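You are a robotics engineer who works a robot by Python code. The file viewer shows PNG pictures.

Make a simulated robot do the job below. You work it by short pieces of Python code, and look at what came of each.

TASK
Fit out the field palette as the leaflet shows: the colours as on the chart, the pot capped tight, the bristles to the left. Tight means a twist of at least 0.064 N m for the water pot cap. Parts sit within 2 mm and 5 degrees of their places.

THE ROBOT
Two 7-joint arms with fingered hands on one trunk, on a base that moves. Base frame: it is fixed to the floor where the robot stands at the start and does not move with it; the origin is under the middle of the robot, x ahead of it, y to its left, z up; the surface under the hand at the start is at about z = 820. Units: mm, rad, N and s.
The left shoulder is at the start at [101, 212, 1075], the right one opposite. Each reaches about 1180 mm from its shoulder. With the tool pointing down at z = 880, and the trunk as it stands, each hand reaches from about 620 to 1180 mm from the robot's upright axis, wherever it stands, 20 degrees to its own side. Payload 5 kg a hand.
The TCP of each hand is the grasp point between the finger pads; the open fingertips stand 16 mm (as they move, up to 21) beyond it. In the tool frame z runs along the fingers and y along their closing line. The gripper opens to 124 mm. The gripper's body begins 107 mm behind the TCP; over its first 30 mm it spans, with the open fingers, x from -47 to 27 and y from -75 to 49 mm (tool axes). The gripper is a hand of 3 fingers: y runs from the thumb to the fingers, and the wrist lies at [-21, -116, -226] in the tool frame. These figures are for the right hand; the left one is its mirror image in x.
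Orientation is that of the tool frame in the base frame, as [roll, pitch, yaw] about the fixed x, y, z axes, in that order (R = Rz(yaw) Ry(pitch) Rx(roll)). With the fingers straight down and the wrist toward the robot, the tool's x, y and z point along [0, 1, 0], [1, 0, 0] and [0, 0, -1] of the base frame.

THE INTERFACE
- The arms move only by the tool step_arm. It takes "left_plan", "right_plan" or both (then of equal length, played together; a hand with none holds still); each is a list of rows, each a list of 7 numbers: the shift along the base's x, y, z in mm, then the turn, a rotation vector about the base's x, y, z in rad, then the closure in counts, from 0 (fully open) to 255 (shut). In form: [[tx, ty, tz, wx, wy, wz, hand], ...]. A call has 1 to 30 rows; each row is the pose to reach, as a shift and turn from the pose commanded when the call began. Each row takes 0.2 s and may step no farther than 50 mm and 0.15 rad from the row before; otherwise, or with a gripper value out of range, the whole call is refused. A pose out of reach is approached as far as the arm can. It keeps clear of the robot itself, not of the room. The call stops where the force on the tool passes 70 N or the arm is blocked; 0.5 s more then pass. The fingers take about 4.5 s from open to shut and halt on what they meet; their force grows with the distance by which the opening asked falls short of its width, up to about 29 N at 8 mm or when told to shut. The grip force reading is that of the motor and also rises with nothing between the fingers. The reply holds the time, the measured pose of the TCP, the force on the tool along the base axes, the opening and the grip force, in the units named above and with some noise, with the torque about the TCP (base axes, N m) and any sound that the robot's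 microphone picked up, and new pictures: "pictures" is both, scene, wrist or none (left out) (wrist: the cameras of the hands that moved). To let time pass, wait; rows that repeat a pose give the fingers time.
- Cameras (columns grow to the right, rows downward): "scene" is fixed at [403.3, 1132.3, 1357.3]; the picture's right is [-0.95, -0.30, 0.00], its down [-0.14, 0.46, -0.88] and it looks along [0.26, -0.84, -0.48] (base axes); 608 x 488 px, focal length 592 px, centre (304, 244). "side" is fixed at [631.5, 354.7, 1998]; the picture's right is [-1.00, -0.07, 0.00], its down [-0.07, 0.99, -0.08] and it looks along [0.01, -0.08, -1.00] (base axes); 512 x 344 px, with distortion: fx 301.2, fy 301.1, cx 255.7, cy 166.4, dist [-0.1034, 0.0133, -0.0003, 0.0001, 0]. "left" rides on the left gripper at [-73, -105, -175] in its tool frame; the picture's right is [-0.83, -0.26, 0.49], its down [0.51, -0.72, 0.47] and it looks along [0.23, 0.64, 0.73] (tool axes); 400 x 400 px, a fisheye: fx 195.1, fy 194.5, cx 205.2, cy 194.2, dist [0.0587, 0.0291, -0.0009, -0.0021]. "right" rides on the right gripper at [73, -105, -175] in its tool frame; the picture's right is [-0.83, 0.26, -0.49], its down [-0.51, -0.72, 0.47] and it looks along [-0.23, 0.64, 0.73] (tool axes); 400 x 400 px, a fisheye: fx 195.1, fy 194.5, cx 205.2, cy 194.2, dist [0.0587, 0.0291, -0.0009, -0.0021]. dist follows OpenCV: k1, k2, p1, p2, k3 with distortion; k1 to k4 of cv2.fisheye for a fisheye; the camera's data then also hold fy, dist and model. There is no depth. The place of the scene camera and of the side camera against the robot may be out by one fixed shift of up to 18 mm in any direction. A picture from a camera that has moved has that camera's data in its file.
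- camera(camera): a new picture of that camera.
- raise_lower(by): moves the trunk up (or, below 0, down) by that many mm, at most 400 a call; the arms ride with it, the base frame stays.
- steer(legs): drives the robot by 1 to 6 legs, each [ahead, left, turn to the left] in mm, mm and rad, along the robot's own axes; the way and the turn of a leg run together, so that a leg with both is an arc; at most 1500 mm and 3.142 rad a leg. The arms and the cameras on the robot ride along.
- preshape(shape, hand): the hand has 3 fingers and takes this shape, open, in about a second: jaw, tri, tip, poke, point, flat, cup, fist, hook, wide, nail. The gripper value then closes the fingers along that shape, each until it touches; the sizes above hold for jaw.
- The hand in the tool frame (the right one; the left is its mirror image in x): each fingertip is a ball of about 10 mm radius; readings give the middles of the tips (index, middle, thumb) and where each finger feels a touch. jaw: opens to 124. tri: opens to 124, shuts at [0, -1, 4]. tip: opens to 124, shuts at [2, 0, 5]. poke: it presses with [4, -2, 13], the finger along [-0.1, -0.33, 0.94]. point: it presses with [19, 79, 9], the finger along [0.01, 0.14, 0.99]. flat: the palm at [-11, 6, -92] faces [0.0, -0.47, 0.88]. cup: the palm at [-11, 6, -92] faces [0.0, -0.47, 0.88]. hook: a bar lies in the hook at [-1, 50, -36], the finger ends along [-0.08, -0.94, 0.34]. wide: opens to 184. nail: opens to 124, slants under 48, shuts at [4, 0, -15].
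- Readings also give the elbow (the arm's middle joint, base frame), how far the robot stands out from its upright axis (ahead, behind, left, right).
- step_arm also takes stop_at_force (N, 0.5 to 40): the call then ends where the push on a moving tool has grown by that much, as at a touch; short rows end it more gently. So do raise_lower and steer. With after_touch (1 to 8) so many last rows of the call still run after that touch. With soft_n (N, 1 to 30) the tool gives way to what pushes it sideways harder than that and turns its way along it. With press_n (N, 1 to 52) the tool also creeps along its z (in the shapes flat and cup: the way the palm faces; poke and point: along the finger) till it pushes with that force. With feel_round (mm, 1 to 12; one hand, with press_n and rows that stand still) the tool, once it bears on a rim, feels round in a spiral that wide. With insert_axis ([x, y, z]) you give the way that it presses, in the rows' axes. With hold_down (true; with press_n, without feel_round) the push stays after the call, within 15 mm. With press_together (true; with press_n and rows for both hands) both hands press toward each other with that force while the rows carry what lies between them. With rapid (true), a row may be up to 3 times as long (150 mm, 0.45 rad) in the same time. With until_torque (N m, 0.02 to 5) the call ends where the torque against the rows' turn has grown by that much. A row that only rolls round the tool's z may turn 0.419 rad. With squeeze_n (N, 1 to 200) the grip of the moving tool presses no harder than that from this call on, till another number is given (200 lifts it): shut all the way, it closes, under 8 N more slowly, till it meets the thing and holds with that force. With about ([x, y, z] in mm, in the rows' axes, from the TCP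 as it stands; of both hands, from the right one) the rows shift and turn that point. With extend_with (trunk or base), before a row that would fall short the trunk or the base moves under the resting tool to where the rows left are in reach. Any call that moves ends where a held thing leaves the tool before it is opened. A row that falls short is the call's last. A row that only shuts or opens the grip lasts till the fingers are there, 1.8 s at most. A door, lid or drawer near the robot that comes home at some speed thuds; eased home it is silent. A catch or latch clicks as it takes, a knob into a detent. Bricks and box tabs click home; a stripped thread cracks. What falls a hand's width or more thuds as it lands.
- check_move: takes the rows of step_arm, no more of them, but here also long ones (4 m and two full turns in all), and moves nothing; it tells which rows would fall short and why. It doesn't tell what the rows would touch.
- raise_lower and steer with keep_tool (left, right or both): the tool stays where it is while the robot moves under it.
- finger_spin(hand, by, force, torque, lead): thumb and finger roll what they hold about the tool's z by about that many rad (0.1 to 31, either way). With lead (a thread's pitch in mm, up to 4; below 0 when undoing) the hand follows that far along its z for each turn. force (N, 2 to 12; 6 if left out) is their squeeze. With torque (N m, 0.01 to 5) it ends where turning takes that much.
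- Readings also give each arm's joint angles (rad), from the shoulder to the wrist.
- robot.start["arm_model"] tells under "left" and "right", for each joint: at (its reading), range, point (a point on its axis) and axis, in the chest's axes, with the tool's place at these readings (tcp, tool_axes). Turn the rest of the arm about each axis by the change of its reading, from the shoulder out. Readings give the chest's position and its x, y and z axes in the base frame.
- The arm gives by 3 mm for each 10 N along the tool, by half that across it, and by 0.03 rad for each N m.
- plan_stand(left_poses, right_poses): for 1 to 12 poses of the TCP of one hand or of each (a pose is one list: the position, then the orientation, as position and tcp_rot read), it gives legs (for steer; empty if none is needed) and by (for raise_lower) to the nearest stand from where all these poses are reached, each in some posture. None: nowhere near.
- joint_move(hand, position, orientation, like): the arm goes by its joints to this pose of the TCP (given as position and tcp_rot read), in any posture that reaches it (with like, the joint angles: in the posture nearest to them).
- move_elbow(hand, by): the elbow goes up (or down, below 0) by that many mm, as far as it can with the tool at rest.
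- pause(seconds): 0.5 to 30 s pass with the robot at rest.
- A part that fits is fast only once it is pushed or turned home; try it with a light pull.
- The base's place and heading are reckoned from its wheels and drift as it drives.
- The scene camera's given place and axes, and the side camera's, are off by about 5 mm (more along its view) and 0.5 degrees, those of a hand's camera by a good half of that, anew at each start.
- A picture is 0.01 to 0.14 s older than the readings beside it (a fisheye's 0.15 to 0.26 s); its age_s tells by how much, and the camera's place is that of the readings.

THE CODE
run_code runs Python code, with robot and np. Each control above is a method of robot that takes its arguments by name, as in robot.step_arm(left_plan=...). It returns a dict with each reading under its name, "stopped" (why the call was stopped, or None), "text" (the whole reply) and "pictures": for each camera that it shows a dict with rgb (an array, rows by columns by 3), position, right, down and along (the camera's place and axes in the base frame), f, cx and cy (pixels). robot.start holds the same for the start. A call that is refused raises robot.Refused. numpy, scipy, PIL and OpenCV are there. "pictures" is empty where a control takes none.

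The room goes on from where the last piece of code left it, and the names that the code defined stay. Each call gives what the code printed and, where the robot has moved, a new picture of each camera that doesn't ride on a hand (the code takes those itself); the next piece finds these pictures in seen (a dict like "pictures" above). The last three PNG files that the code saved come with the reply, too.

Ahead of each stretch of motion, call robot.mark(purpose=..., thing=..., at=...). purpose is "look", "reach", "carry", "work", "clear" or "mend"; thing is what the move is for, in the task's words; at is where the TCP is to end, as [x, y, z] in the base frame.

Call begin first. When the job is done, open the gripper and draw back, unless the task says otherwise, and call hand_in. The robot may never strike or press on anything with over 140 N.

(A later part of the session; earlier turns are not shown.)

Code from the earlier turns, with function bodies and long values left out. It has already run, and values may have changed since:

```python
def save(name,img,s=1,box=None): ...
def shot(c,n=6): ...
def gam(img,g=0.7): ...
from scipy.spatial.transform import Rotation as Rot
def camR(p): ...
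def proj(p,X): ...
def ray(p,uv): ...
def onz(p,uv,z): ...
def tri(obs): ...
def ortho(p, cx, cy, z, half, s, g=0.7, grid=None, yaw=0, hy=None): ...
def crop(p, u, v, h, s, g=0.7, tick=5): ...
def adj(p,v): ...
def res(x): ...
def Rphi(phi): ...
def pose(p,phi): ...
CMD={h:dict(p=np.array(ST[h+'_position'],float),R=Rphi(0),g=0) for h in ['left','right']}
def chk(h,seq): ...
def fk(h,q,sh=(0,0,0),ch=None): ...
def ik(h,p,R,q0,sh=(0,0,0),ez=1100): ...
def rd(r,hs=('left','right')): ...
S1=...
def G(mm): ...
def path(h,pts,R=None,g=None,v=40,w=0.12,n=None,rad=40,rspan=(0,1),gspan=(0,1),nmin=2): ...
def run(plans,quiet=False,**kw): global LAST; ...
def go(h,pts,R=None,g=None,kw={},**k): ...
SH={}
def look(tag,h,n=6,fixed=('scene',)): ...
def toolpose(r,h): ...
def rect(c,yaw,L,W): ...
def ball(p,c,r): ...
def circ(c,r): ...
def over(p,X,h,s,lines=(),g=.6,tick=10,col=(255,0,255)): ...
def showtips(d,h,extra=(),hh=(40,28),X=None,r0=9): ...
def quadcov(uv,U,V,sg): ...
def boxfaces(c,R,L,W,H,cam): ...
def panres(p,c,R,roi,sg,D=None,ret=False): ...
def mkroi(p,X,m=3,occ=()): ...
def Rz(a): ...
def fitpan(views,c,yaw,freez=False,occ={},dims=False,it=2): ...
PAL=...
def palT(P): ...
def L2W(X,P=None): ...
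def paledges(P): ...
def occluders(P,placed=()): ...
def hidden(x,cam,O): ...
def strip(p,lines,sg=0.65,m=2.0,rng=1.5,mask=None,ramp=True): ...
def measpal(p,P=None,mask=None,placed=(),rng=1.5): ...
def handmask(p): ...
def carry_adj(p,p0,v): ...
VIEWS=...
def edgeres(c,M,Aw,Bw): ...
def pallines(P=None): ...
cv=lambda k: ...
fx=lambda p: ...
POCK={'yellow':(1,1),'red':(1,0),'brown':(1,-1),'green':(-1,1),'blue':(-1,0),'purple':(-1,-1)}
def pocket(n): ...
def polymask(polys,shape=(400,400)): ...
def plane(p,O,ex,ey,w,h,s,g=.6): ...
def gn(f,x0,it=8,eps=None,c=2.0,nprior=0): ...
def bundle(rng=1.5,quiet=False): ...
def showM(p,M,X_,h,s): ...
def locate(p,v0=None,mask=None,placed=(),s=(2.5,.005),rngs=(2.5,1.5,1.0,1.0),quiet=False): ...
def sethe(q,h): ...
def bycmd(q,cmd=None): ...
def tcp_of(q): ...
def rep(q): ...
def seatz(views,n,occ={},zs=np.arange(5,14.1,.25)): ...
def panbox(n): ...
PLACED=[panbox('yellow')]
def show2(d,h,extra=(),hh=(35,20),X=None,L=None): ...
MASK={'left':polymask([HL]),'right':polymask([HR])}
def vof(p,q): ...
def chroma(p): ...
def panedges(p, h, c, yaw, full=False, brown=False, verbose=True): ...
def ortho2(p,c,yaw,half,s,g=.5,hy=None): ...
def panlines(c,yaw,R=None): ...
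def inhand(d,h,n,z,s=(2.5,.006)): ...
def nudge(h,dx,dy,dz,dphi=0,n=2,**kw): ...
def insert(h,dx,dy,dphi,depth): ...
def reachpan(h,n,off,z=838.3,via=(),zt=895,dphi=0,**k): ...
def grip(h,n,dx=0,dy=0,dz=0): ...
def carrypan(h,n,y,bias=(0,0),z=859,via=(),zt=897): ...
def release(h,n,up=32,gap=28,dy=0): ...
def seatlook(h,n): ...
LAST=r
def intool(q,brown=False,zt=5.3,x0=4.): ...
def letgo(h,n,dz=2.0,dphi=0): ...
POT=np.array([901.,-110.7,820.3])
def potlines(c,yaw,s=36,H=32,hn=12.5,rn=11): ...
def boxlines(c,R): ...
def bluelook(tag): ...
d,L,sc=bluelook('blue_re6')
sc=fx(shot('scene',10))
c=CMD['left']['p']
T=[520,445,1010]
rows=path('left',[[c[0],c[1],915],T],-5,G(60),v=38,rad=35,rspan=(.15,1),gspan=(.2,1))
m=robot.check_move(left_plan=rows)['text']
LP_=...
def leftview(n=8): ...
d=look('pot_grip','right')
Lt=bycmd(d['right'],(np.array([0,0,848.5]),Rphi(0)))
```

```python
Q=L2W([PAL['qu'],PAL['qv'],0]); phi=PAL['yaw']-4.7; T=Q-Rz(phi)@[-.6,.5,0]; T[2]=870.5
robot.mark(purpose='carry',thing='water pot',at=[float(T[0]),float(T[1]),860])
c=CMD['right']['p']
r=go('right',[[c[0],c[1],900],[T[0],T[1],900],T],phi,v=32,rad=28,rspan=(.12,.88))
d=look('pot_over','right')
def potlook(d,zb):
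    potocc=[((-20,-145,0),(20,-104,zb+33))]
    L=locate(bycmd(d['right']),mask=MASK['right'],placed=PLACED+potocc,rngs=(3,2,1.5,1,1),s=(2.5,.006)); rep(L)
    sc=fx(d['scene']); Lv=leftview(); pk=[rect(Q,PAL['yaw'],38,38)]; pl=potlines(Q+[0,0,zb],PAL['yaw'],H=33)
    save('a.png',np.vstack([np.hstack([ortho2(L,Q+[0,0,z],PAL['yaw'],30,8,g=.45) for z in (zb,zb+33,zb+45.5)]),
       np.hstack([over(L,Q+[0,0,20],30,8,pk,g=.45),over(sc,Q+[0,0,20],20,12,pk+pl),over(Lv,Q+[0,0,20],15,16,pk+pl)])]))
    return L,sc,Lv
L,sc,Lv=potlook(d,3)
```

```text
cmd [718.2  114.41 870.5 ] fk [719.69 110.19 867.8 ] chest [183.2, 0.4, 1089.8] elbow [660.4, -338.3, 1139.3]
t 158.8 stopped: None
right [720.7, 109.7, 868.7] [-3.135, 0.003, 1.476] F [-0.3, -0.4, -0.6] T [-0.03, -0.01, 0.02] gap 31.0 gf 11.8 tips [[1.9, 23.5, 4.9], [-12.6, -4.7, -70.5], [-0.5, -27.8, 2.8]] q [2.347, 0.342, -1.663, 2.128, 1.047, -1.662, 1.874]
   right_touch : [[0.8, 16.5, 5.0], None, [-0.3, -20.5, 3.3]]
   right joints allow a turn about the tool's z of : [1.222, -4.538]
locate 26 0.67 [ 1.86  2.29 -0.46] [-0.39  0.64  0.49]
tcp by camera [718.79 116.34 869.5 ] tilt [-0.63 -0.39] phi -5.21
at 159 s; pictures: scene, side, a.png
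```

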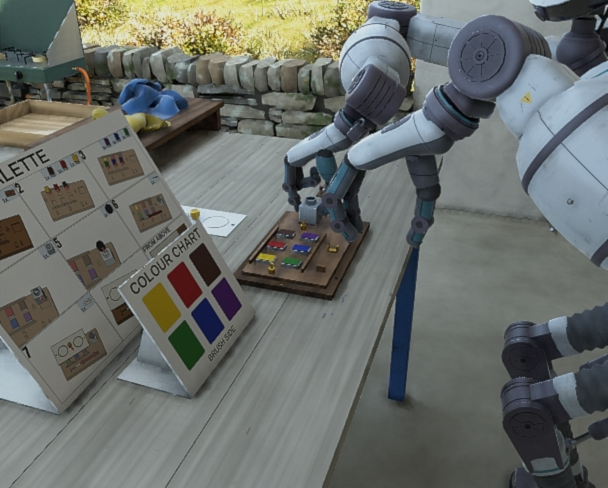

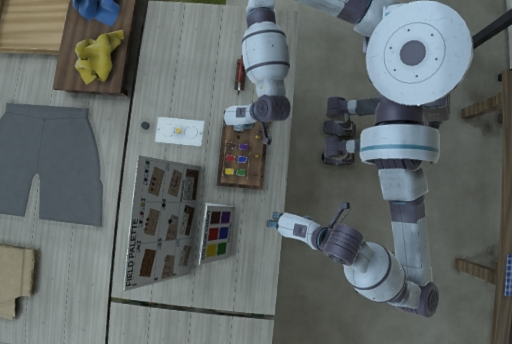

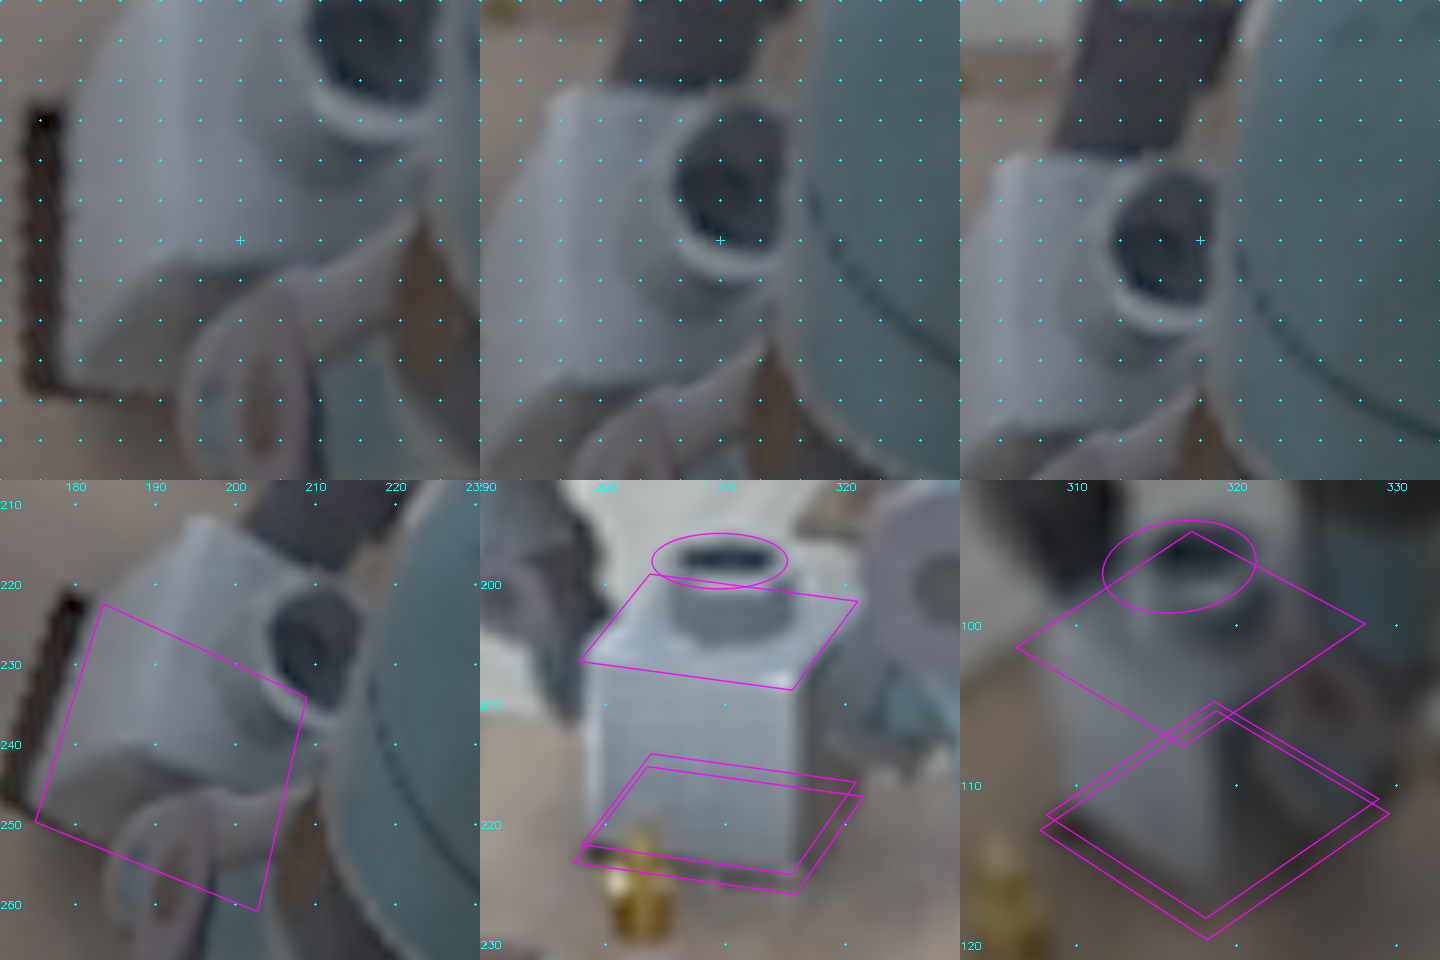

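```python
def meas(h,r=None):
    r=r or LAST; p,R=toolpose(r,h); p2=fk(h,r[h+'_joint angles'],ch=dict(p=np.array(r['chest position']),A=np.array(r['chest axes'])))[0]
    return (p+p2)/2,R
def bymeas(q): return bycmd(q,meas(q['name'],q['rd']))
def sync(h): CMD[h]['p']=meas(h)[0]
def locate2(q,placed,mask=None,s=(2.5,.006)):
    h=q['name']; mask=MASK[h] if mask is None else mask; q0=bymeas(q); best=None
    for v in ([0,0],[2,0],[-2,0],[0,2],[0,-2]):
        L=locate(q0,v0=np.r_[v,0,0,0,0],mask=mask,placed=placed,rngs=(2,1.5,1,1),s=s,quiet=True)
        sc_=sum(np.exp(-(m[4]/.3)**2)/m[3] for m in L['M'])
        if best is None or sc_>best[0]*1.05: best=(sc_,L)
    L=best[1]; print('locate',len(L['M']),round(best[0]),vof(q0,L)*[1,1,1,57.3,57.3,57.3]); return L
def potlook(d,zb):
    potocc=[((-20,-145,max(zb,0)),(20,-106,zb+33))]
    L=locate2(d['right'],PLACED+potocc); rep(L)
    sc=fx(d['scene']); Lv=leftview(); pk=[rect(Q,PAL['yaw'],38,38)]; pl=potlines(Q+[0,0,zb],PAL['yaw'],H=33)
    save('a.png',np.vstack([np.hstack([ortho2(L,Q+[0,0,z],PAL['yaw'],30,8,g=.45) for z in (max(zb,0),zb+33,zb+45.5)]),
       np.hstack([over(L,Q+[0,0,20],30,8,pk,g=.45),over(sc,Q+[0,0,20],20,12,pk+pl),over(Lv,Q+[0,0,20],15,16,pk+pl)])]))
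    return L,sc,Lv
sync('right'); L,sc,Lv=potlook(d,1.5)
save('b.png',showM(L,L['M'],(130,230),130,4))
```

```text
locate 28 192 [-1.07 -0.42  1.37 -0.28  0.25  0.23]
tcp by camera [718.68 109.05 869.59] tilt [-0.64 -0.42] phi -5.2
at 159 s; pictures: a.png, b.png
```

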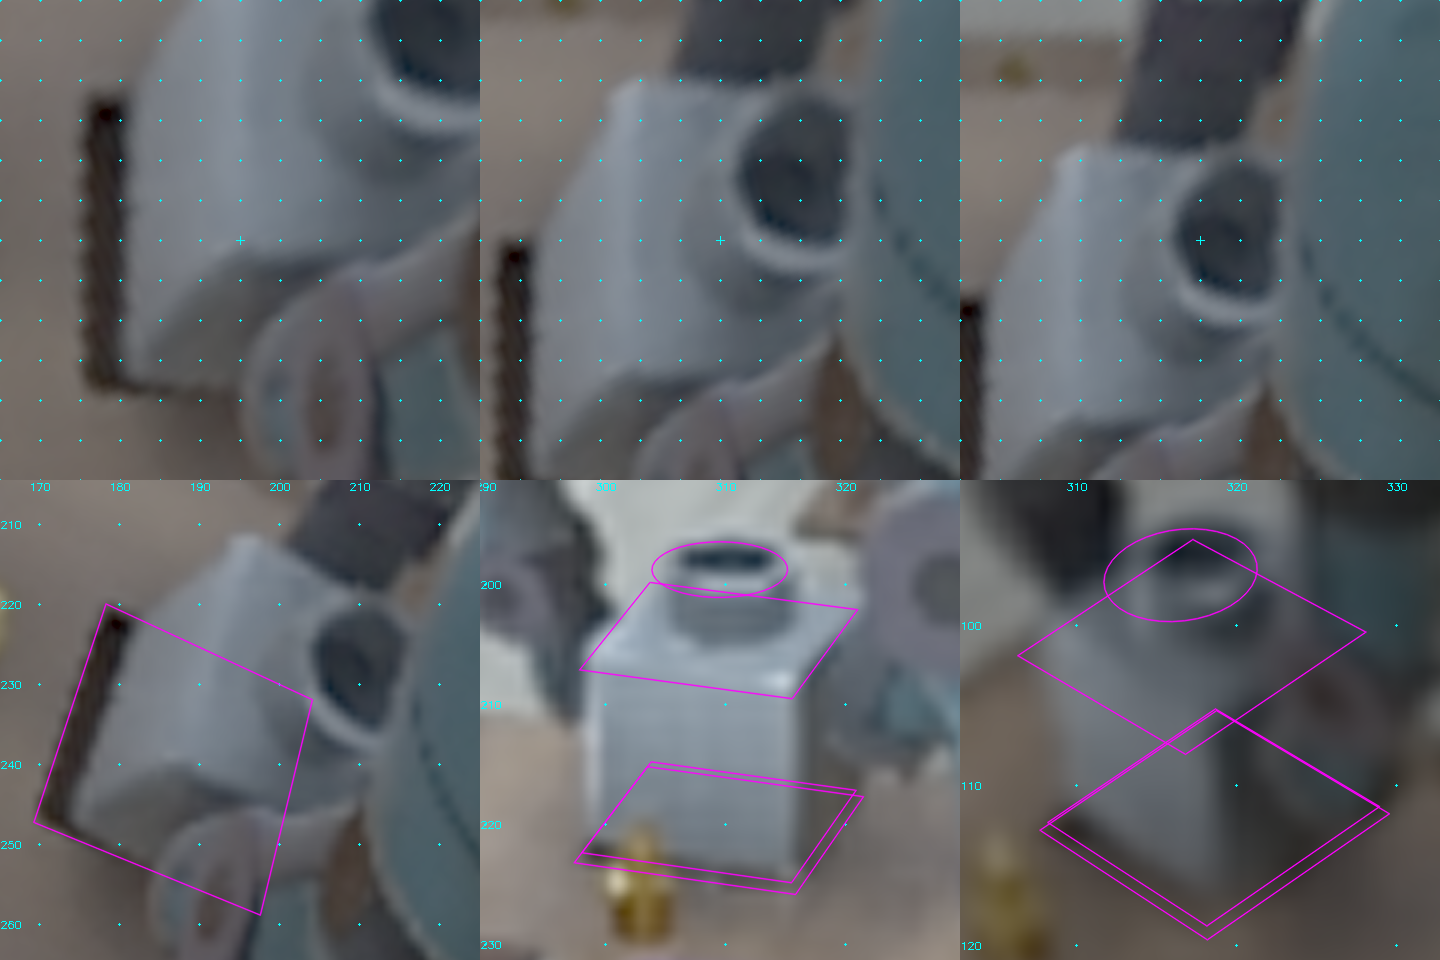

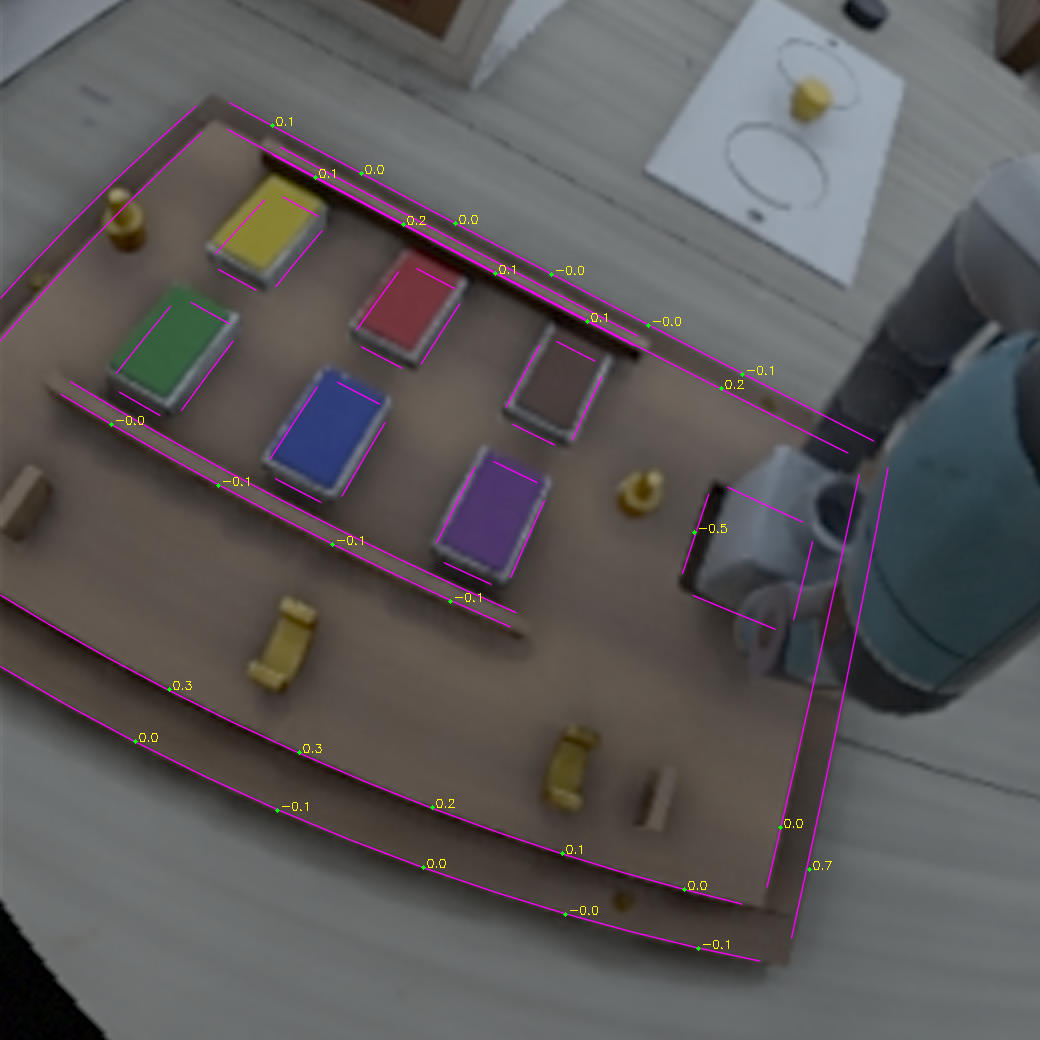

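```python
r=nudge('right',-.4,4.4,0,0,n=3)
d=look('pot_over2','right'); L,sc,Lv=potlook(d,1.5)
```

```text
cmd [719.79 114.35 868.25] fk [718.84 115.23 869.73] chest [183.2, 0.3, 1089.8] elbow [659.7, -332.5, 1140.0]
t 159.7 stopped: None
right [719.3, 116.7, 870.5] [-3.135, 0.001, 1.476] F [-0.3, -0.2, -0.3] T [0.01, 0.0, 0.03] gap 30.5 gf 11.9 tips [[1.4, 24.1, 5.3], [-13.2, -2.9, -71.0], [0.9, -28.2, 3.5]] q [2.347, 0.33, -1.658, 2.121, 1.051, -1.669, 1.878]
   right_touch : [[1.6, 16.4, 5.3], None, [1.1, -20.4, 3.7]]
   right joints allow a turn about the tool's z of : [1.222, -4.538]
locate 27 189 [ 0.65 -0.76 -2.2  -0.34  0.26  0.26]
tcp by camera [719.3  114.59 867.96] tilt [-0.64 -0.37] phi -5.17
at 160 s; pictures: scene, side, a.png
```

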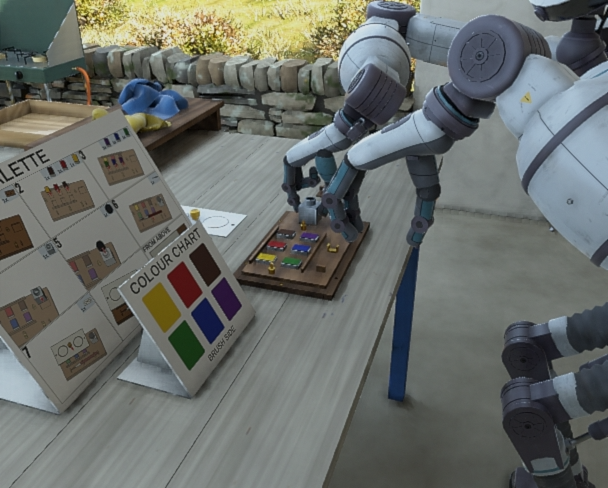

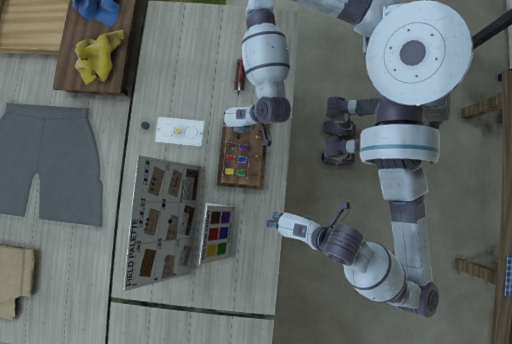

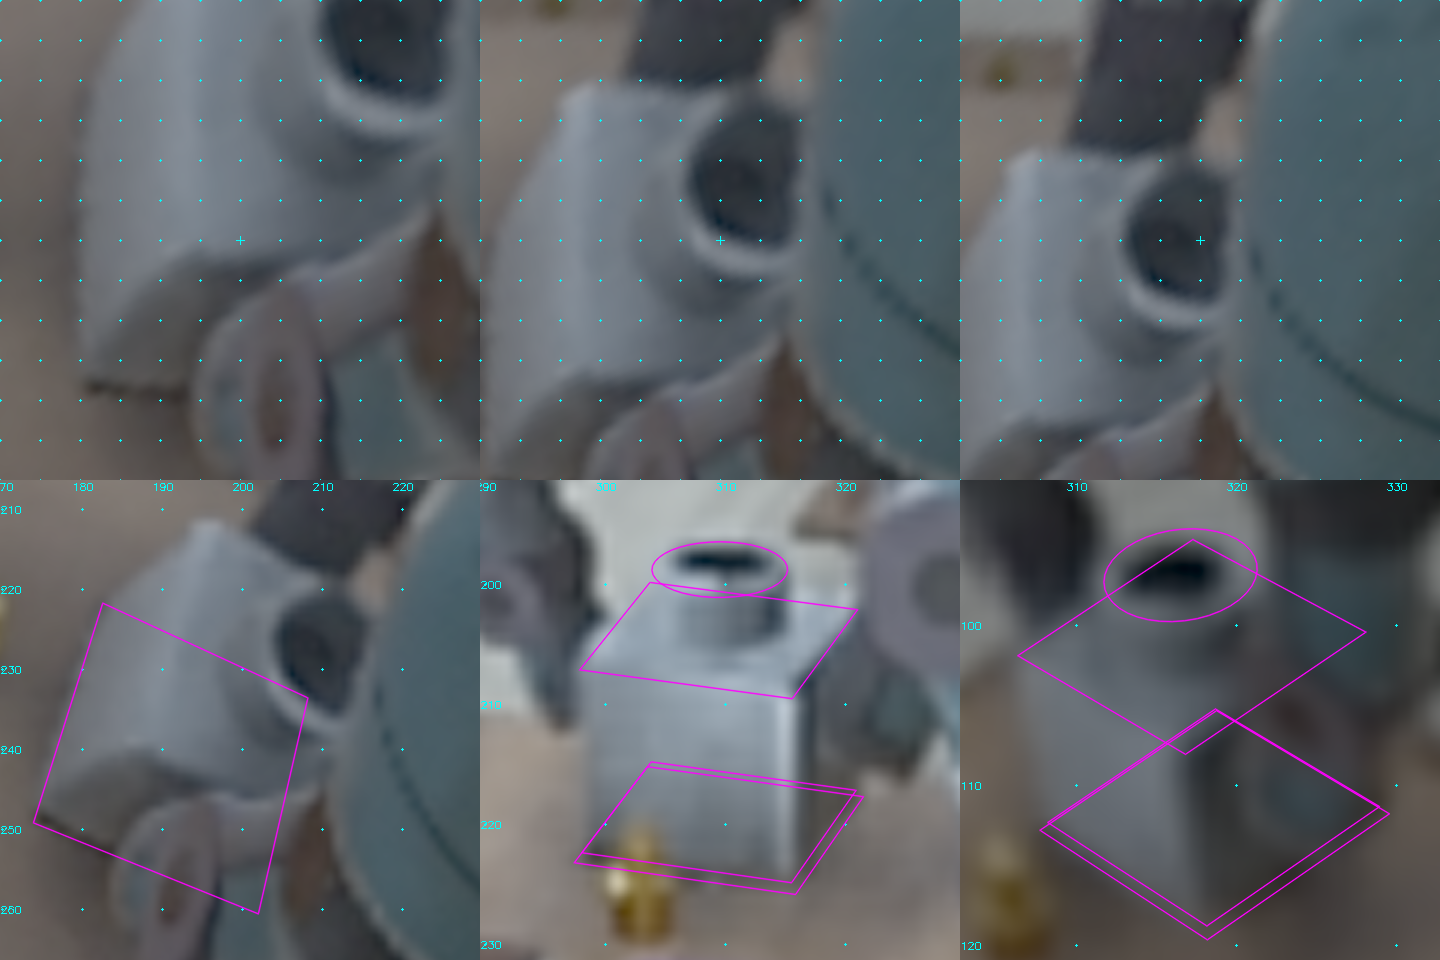

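```python
rows=[[-.2,-1.3,-.3,0,0,0,255]]+[[-.2,-1.3,-1.1*k,0,0,0,255] for k in range(1,14)]
r=run({'right':rows},stop_at_force=5)
d=look('pot_in','right'); z=meas('right')[0][2]; L,sc,Lv=potlook(d,z-867.5)
```

```text
cmd [719.1 116.6 865.8] fk [718.57 115.61 865.98] chest [183.0, 0.3, 1089.8] elbow [660.8, -333.6, 1135.4]
t 161.8 stopped: stopped in row 8 (right hand): the force on the tool changed by as much as was asked; the commanded pose now lies on the row's line, as far along as the tool got
right [719.1, 116.6, 865.8] [-3.135, 0.001, 1.476] F [0.2, 0.6, 0.2] T [-0.02, 0.0, -0.01] gap 30.4 gf 12.1 tips [[1.4, 24.1, 5.3], [-13.2, -2.9, -71.0], [0.9, -28.2, 3.5]] q [2.34, 0.33, -1.66, 2.121, 1.044, -1.667, 1.878]
   right_touch : [[2.6, 16.8, 5.0], None, [1.3, -19.9, 3.6]]
   right joints allow a turn about the tool's z of : [1.222, -4.538]
   stopped in row 8 (right hand) : the force on the tool changed by as much as was asked; the commanded pose now lies on the row's line, as far along as the tool got
locate 26 189 [ 0.66  0.29  0.63 -0.32  0.29  0.29]
tcp by camera [718.99 115.91 866.46] tilt [-0.68 -0.34] phi -5.14
at 162 s; pictures: scene, side, a.png
```

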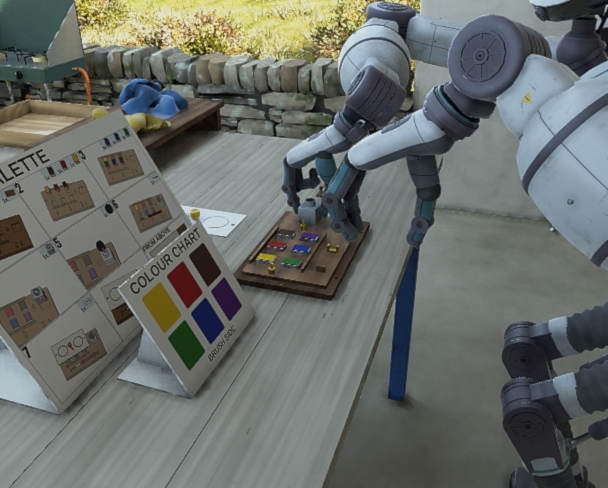

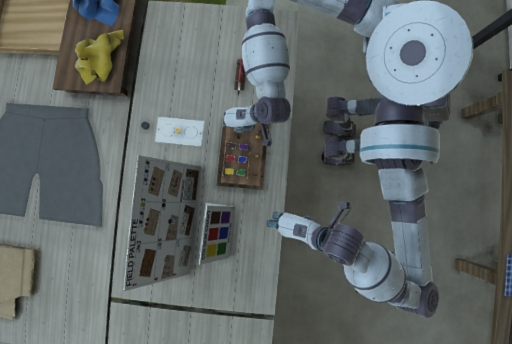

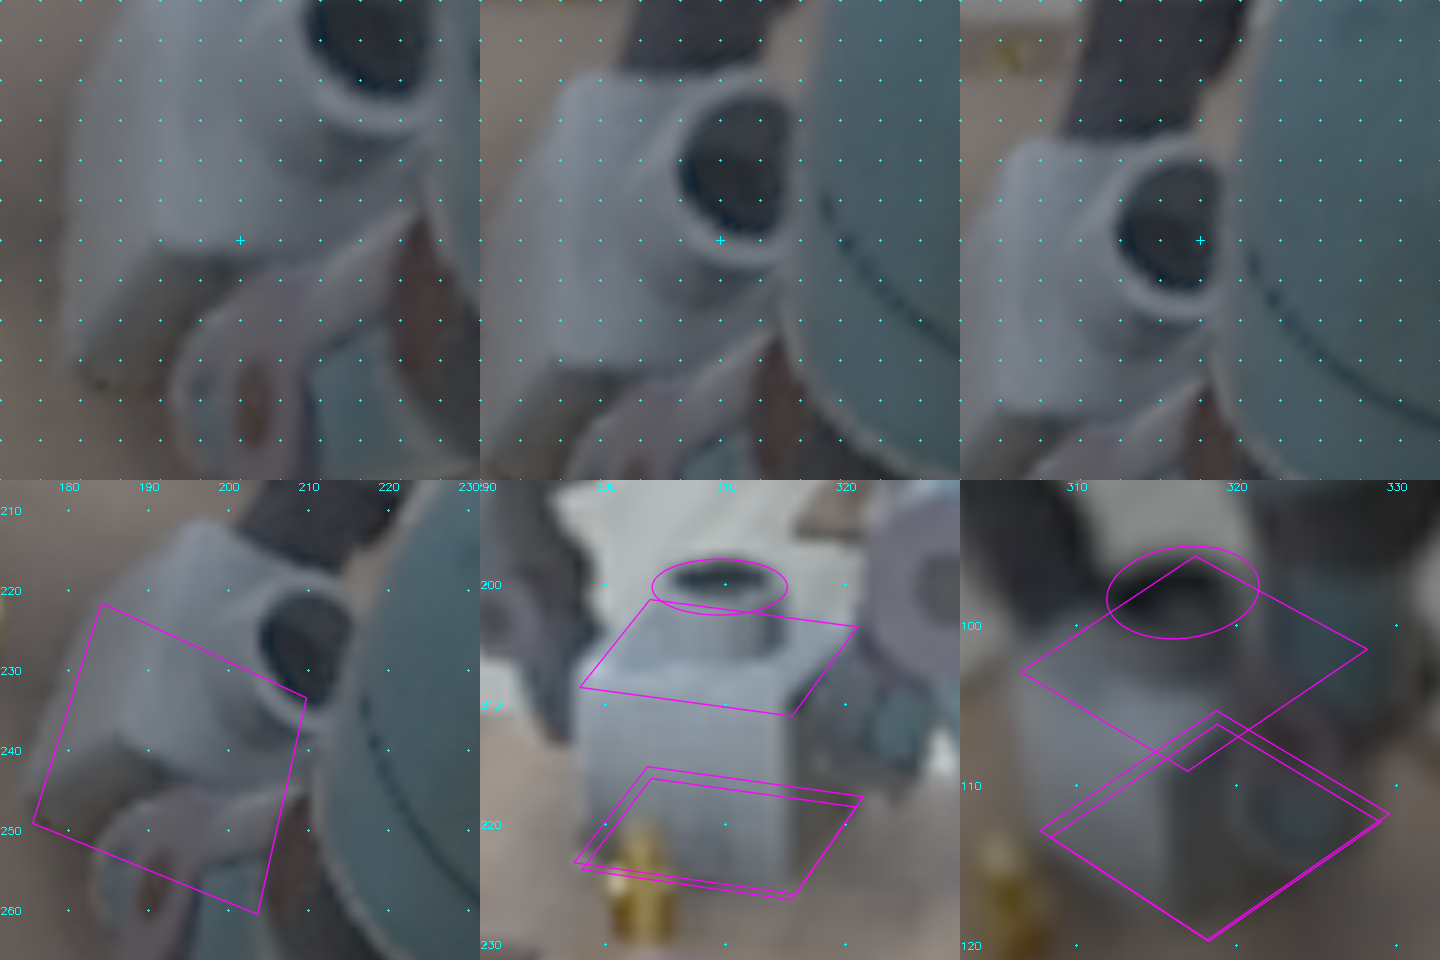

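```python
a=float(np.radians(1.8))
r=run({'right':[[0,-.3,1.8,0,0,0,255],[0,-1.9,2,0,0,a/2,255],[0,-3.2,1.8,0,0,a,255],[0,-3.2,1.3,0,0,a,255]]})
d=look('pot_over3','right'); L,sc,Lv=potlook(d,1.)
```

```text
cmd [719.1 113.4 867.1] fk [716.96 113.48 867.73] chest [183.2, 0.5, 1089.8] elbow [658.8, -336.5, 1135.3]
t 162.9 stopped: None
right [717.7, 114.8, 868.3] [-3.137, -0.001, 1.498] F [-0.2, -0.9, -0.1] T [-0.03, 0.01, -0.01] gap 30.0 gf 12.1 tips [[1.4, 24.1, 5.3], [-13.2, -2.9, -71.0], [-0.3, -28.3, 4.8]] q [2.34, 0.342, -1.656, 2.133, 1.04, -1.656, 1.859]
   right_touch : [[0.3, 17.8, 4.9], None, [1.4, -20.9, 4.0]]
   right joints allow a turn about the tool's z of : [1.745, -4.538]
locate 27 178 [ 0.56  0.61 -0.56 -0.49  0.38  0.23]
tcp by camera [717.02 113.64 867.45] tilt [-0.64 -0.41] phi -3.94
at 163 s; pictures: scene, side, a.png
```

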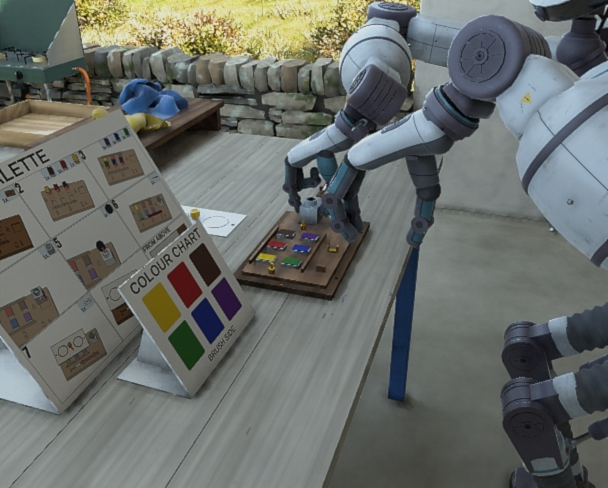

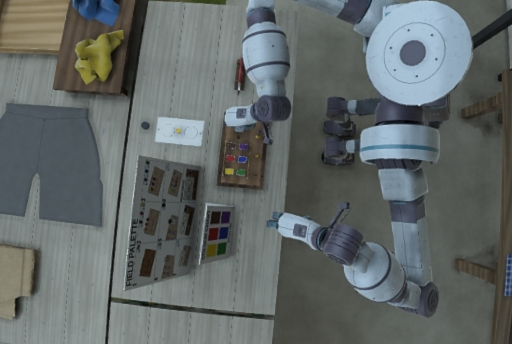

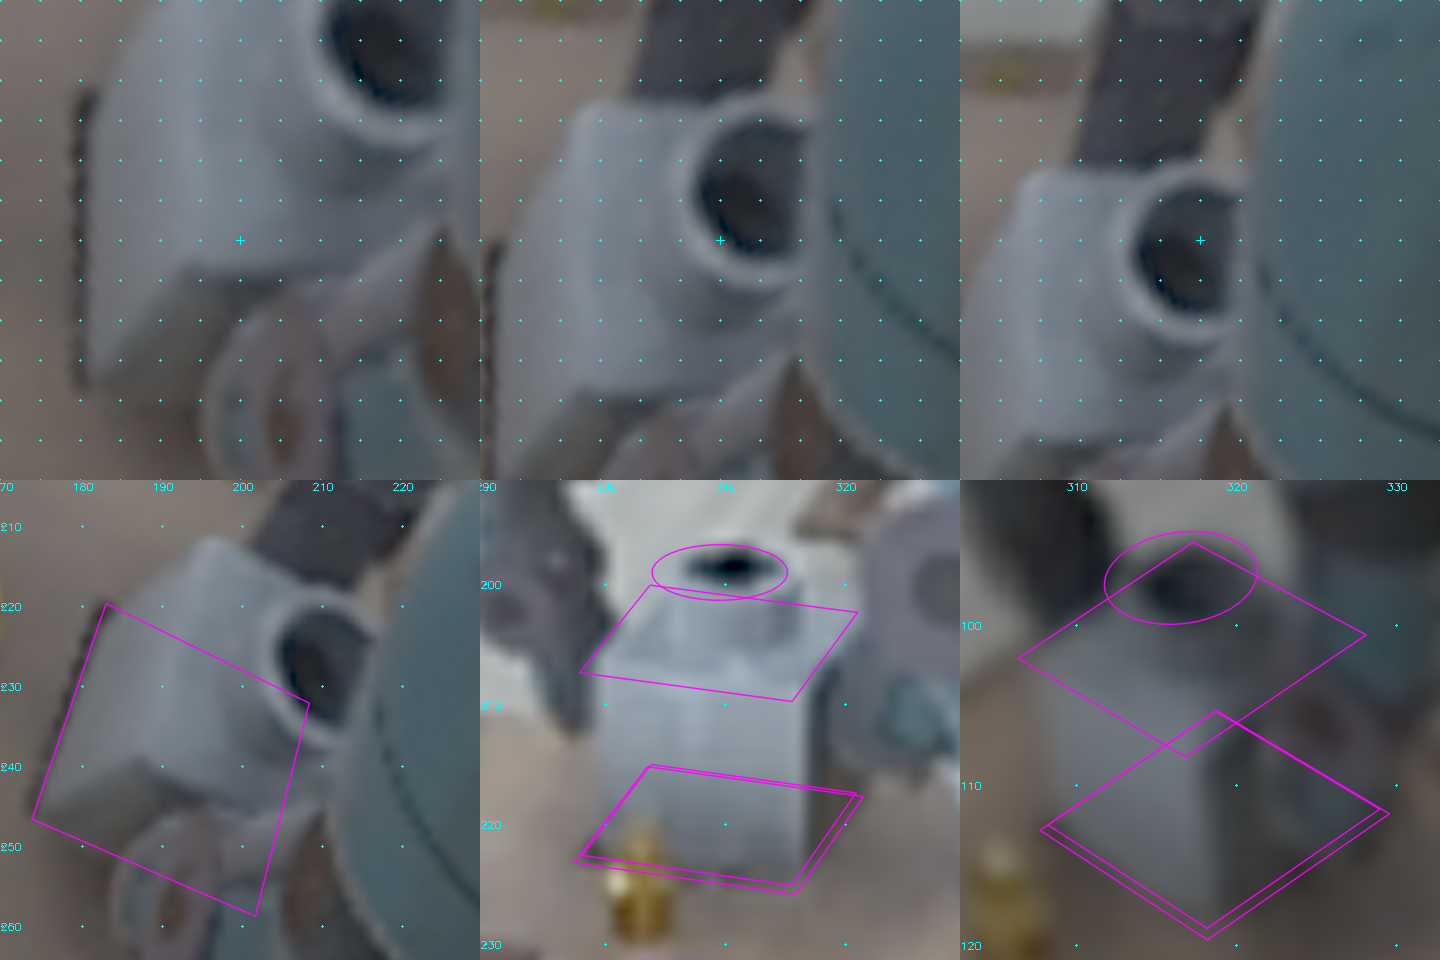

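```python
rows=[[1.5,.7,0,0,0,0.006,255]]+[[1.5,.7,-1.0*k,0,0,0.006,255] for k in range(1,13)]
r=run({'right':rows},stop_at_force=6)
d=look('pot_in2','right'); z=meas('right')[0][2]; L,sc,Lv=potlook(d,z-866.3)
```

```text
cmd [720.2 112.9 859.4] fk [720.32 113.39 860.45] chest [183.0, 0.3, 1089.8] elbow [658.3, -338.1, 1130.9]
t 166.1 stopped: stopped in row 13 (right hand): the force on the tool changed by as much as was asked; the commanded pose now lies on the row's line, as far along as the tool got
right [720.2, 112.9, 859.4] [-3.138, 0.0, 1.508] F [0.6, 0.1, 2.5] T [0.0, -0.01, -0.01] gap 31.6 gf 11.9 tips [[1.4, 24.1, 5.3], [-13.2, -2.9, -71.0], [2.0, -28.5, 3.7]] q [2.328, 0.344, -1.663, 2.128, 1.021, -1.646, 1.847]
   right_touch : [[0.9, 16.9, 5.5], None, [1.2, -19.5, 2.9]]
   right joints allow a turn about the tool's z of : [1.92, -4.538]
   stopped in row 13 (right hand) : the force on the tool changed by as much as was asked; the commanded pose now lies on the row's line, as far along as the tool got
locate 27 181 [ 0.73  0.15 -0.69 -0.36  0.35  0.22]
tcp by camera [720.2  112.58 859.1 ] tilt [-0.56 -0.35] phi -3.38
at 166 s; pictures: scene, side, a.png
```

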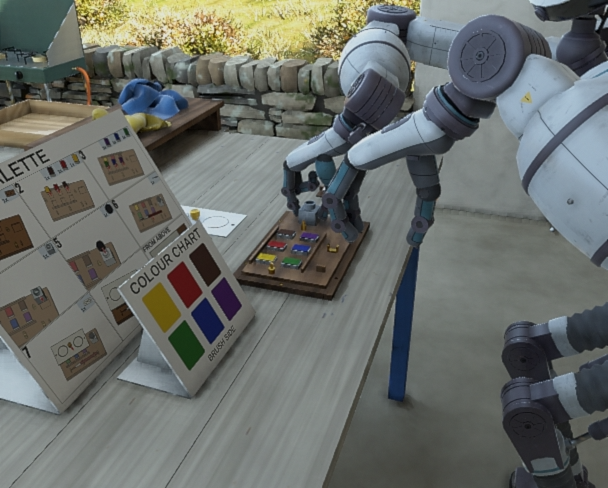

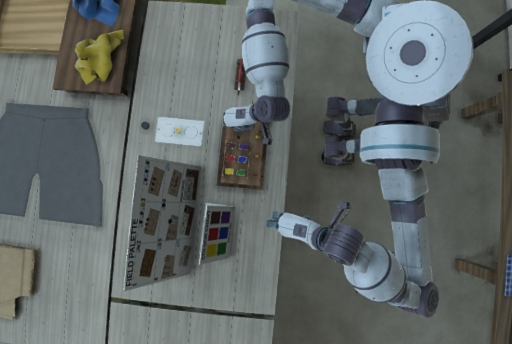

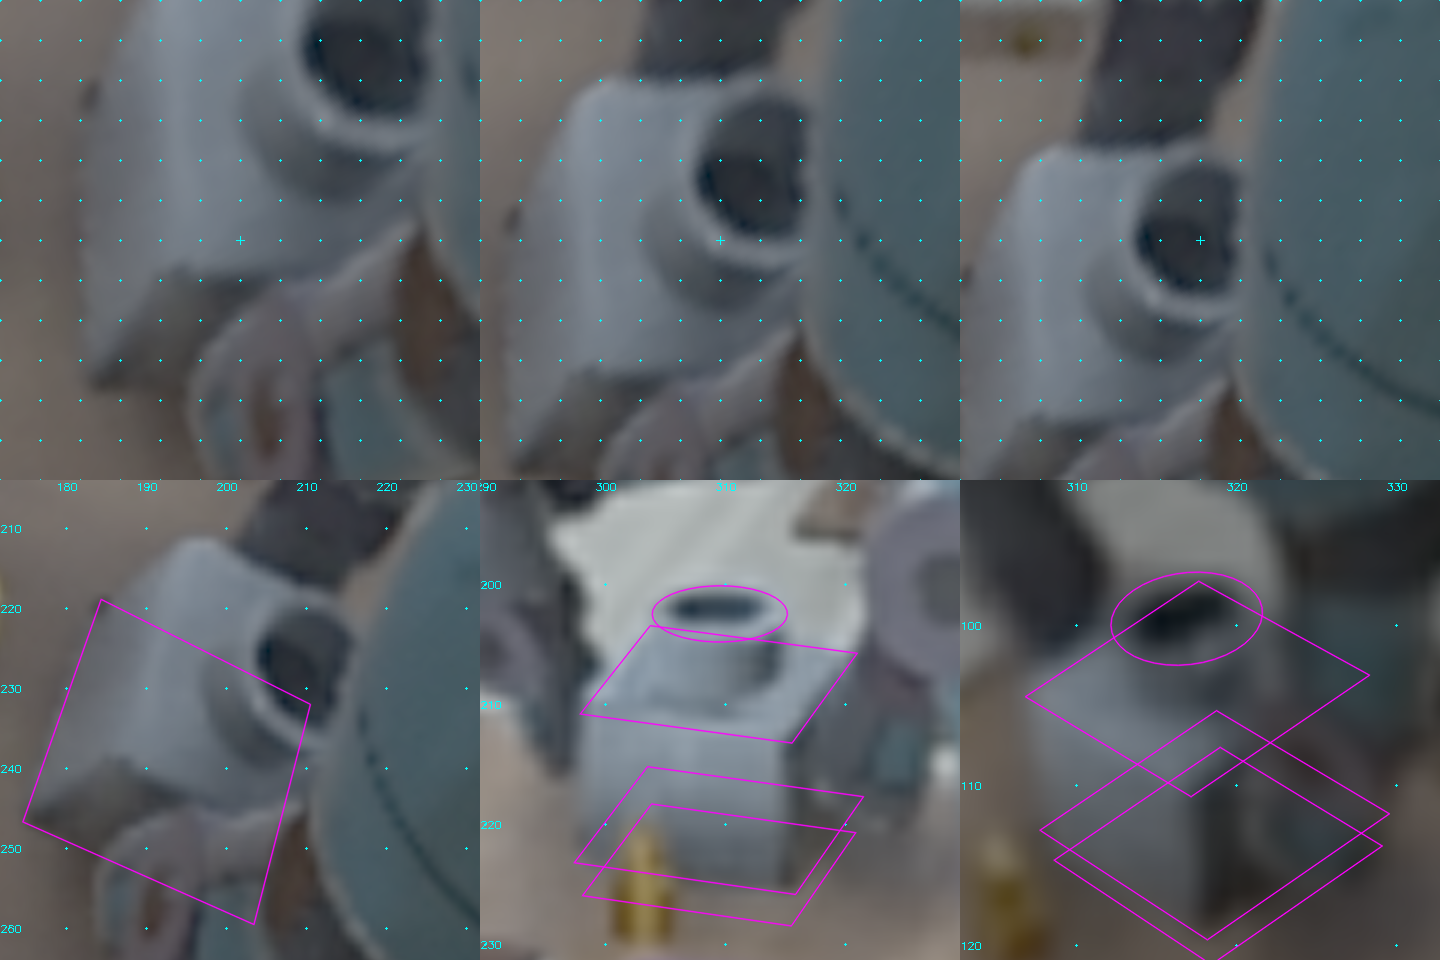

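```python
robot.mark(purpose='clear',thing='water pot',at=CMD['right']['p'].tolist())
r=run({'right':[[0,0,0,0,0,0,G(48)]]})
d=look('pot_rel','right'); L,sc,Lv=potlook(d,-6.3); Lrel=L
r1b=adj(S1['right'],VIEWS['r0']['v'])
def caplines(c,r=13.5,H=12): c=np.array(c,float); return [circ(c,r),circ(c-[0,0,H],r)]
CAP=np.array([1093.8,130.75,831])
vs=[(cv('r0'),12),(r1b,12),(bymeas(SH['pot_down']['right']),12),(L,12),(cv('sd'),10),(LP_,10)]
ims=[over(p,CAP,h,200/h,caplines(CAP),g=.45,tick=5)[:399,:399] for p,h in vs]
save('b.png',np.vstack([np.hstack(ims[:3]),np.hstack(ims[3:])]))
```

```text
cmd [720.2 112.9 859.4] fk [720.3  113.05 859.89] chest [183.1, 0.4, 1089.8] elbow [658.3, -338.1, 1130.9]
t 167.8 stopped: None
right [720.2, 113.2, 859.0] [-3.138, 0.0, 1.508] F [0.3, -0.4, 0.5] T [-0.01, 0.02, -0.01] gap 47.2 gf 0.0 tips [[0.6, 34.1, 5.4], [-12.8, -4.6, -57.8], [-0.3, -35.1, 3.6]] q [2.327, 0.344, -1.663, 2.128, 1.021, -1.648, 1.848]
   left_mean force : [-0.16, 0.04, 0.01]
   right_mean force : [0.02, -0.2, 0.66]
   right joints allow a turn about the tool's z of : [1.92, -4.538]
locate 27 180 [ 0.65  0.61 -0.68 -0.37  0.32  0.18]
tcp by camera [720.14 112.9  858.7 ] tilt [-0.53 -0.36] phi -3.42
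at 168 s; pictures: scene, side, a.png, b.png
```

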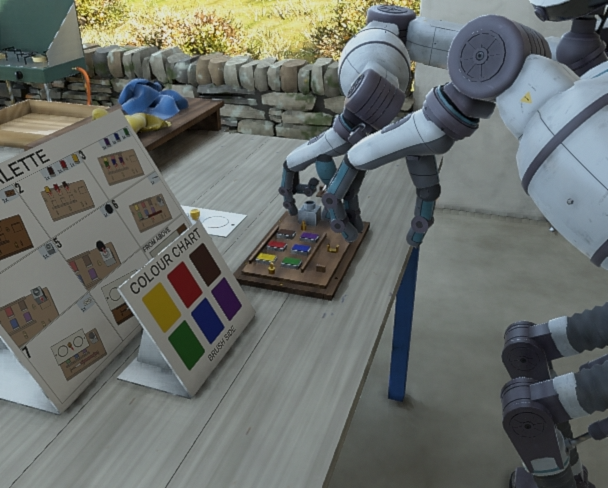

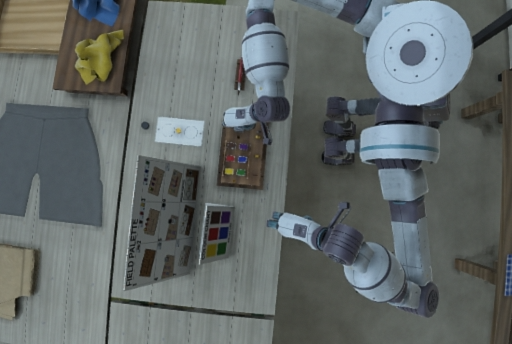

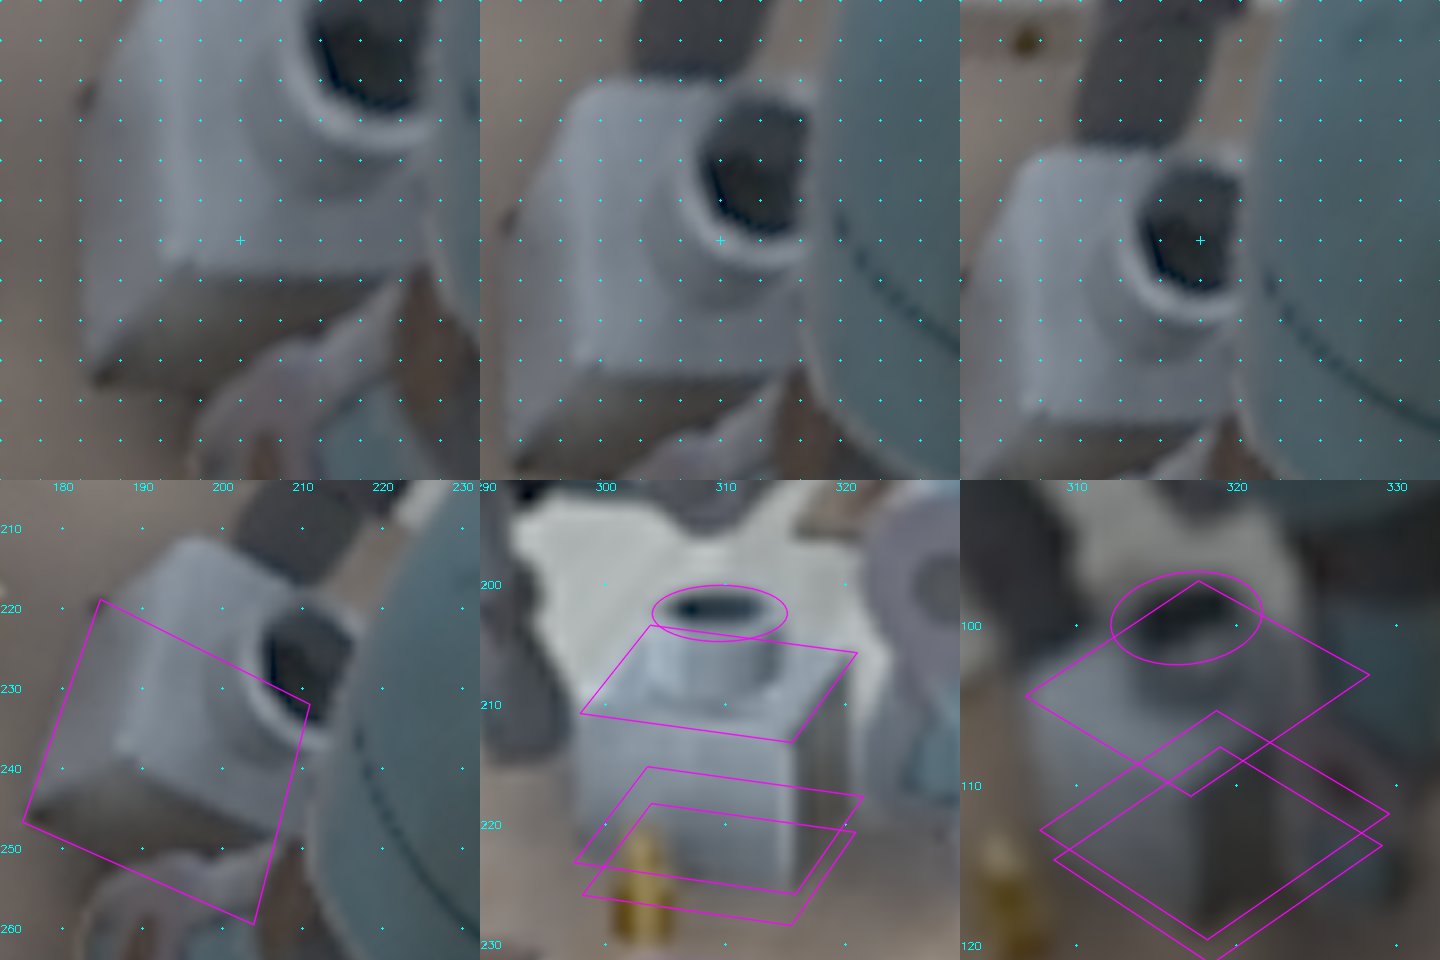

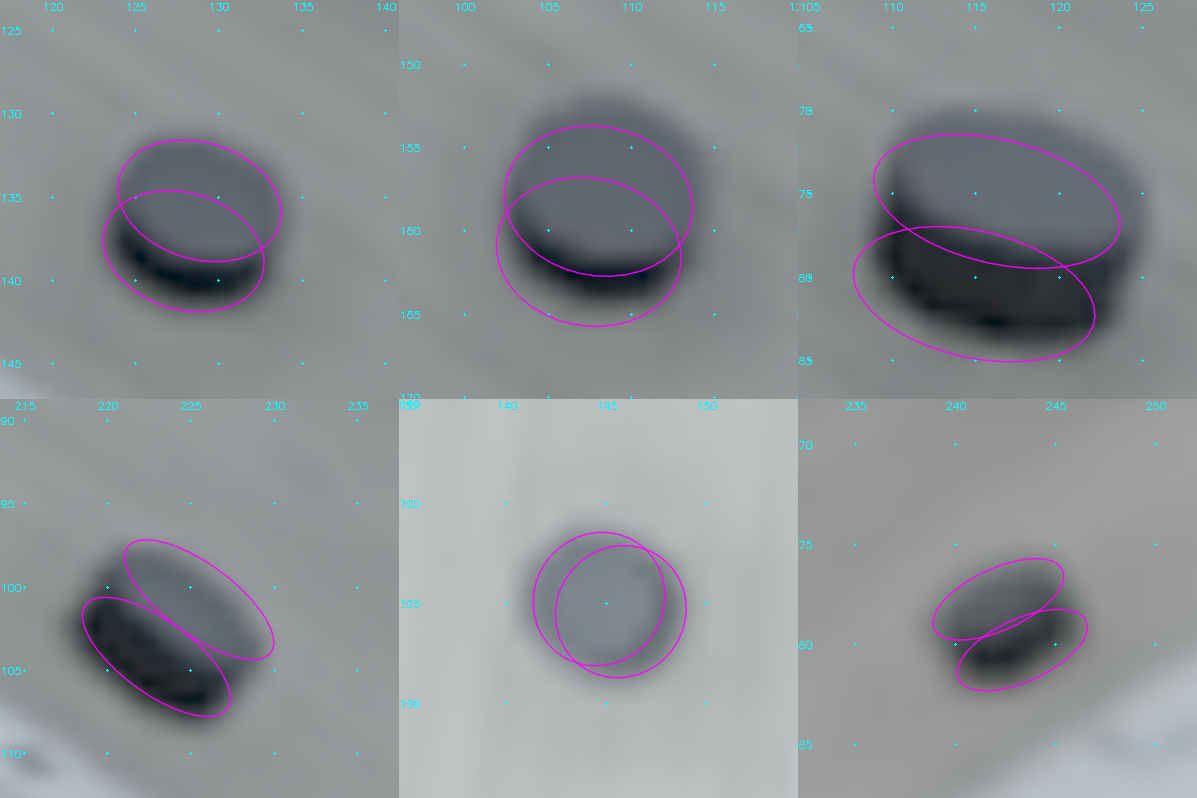

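```python
PLACED.append(((-20,-145,0),(20,-105,28)))
CMD['right']['R']=Rot.from_euler('xyz',[-3.139,0,1.508]).as_matrix()
c=CMD['right']['p']; phi=5.; T=CAP-1.0*Rphi(phi)[:,0]+[1,0,0]; T[2]=858
robot.mark(purpose='reach',thing='water pot cap',at=[float(T[0]),float(T[1]),837])
rows=path('right',[[c[0],c[1],922],[T[0],T[1],905],T],phi,G(42),v=38,rad=28,rspan=(.1,.9),gspan=(.3,.8))
m=robot.check_move(right_plan=rows)['text']; print(m)
if 'every row' in m:
    r=run({'right':rows}); sync('right')
    d=look('cap_hover','right',fixed=('scene','side')); L=bymeas(d['right'])
    save('a.png',gam(d['right']['rgb'],.5),3)
    save('b.png',np.hstack([ortho2(L,CAP,0,30,8,g=.45),ortho2(L,CAP-[0,0,12],0,30,8,g=.45)]))
```

```text
every row is in reach
right fingertips at the last pose, as now bent (base frame): [[1129.0, 135.0, 854.0], [1092.0, 117.0, 916.0], [1060.0, 127.0, 855.0]]
cmd [1094.89  129.75  858.  ] fk [1095.48  131.17  858.08] chest [184.1, 0.9, 1088.8] elbow [677.2, -223.5, 1091.3]
t 171.3 stopped: None
right [1094.2, 130.4, 858.8] [-3.138, 0.002, 1.66] F [0.9, 0.0, 0.2] T [-0.04, 0.01, 0.02] gap 42.1 gf 0.0 tips [[1.4, 30.7, 4.7], [-12.8, -4.6, -57.8], [-0.4, -32.5, 4.4]] q [2.246, 0.103, -1.625, 1.002, 1.126, -1.124, 0.929]
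   right joints allow a turn about the tool's z of : [1.047, -1.222]
at 171 s; pictures: scene, side, a.png, b.png
```

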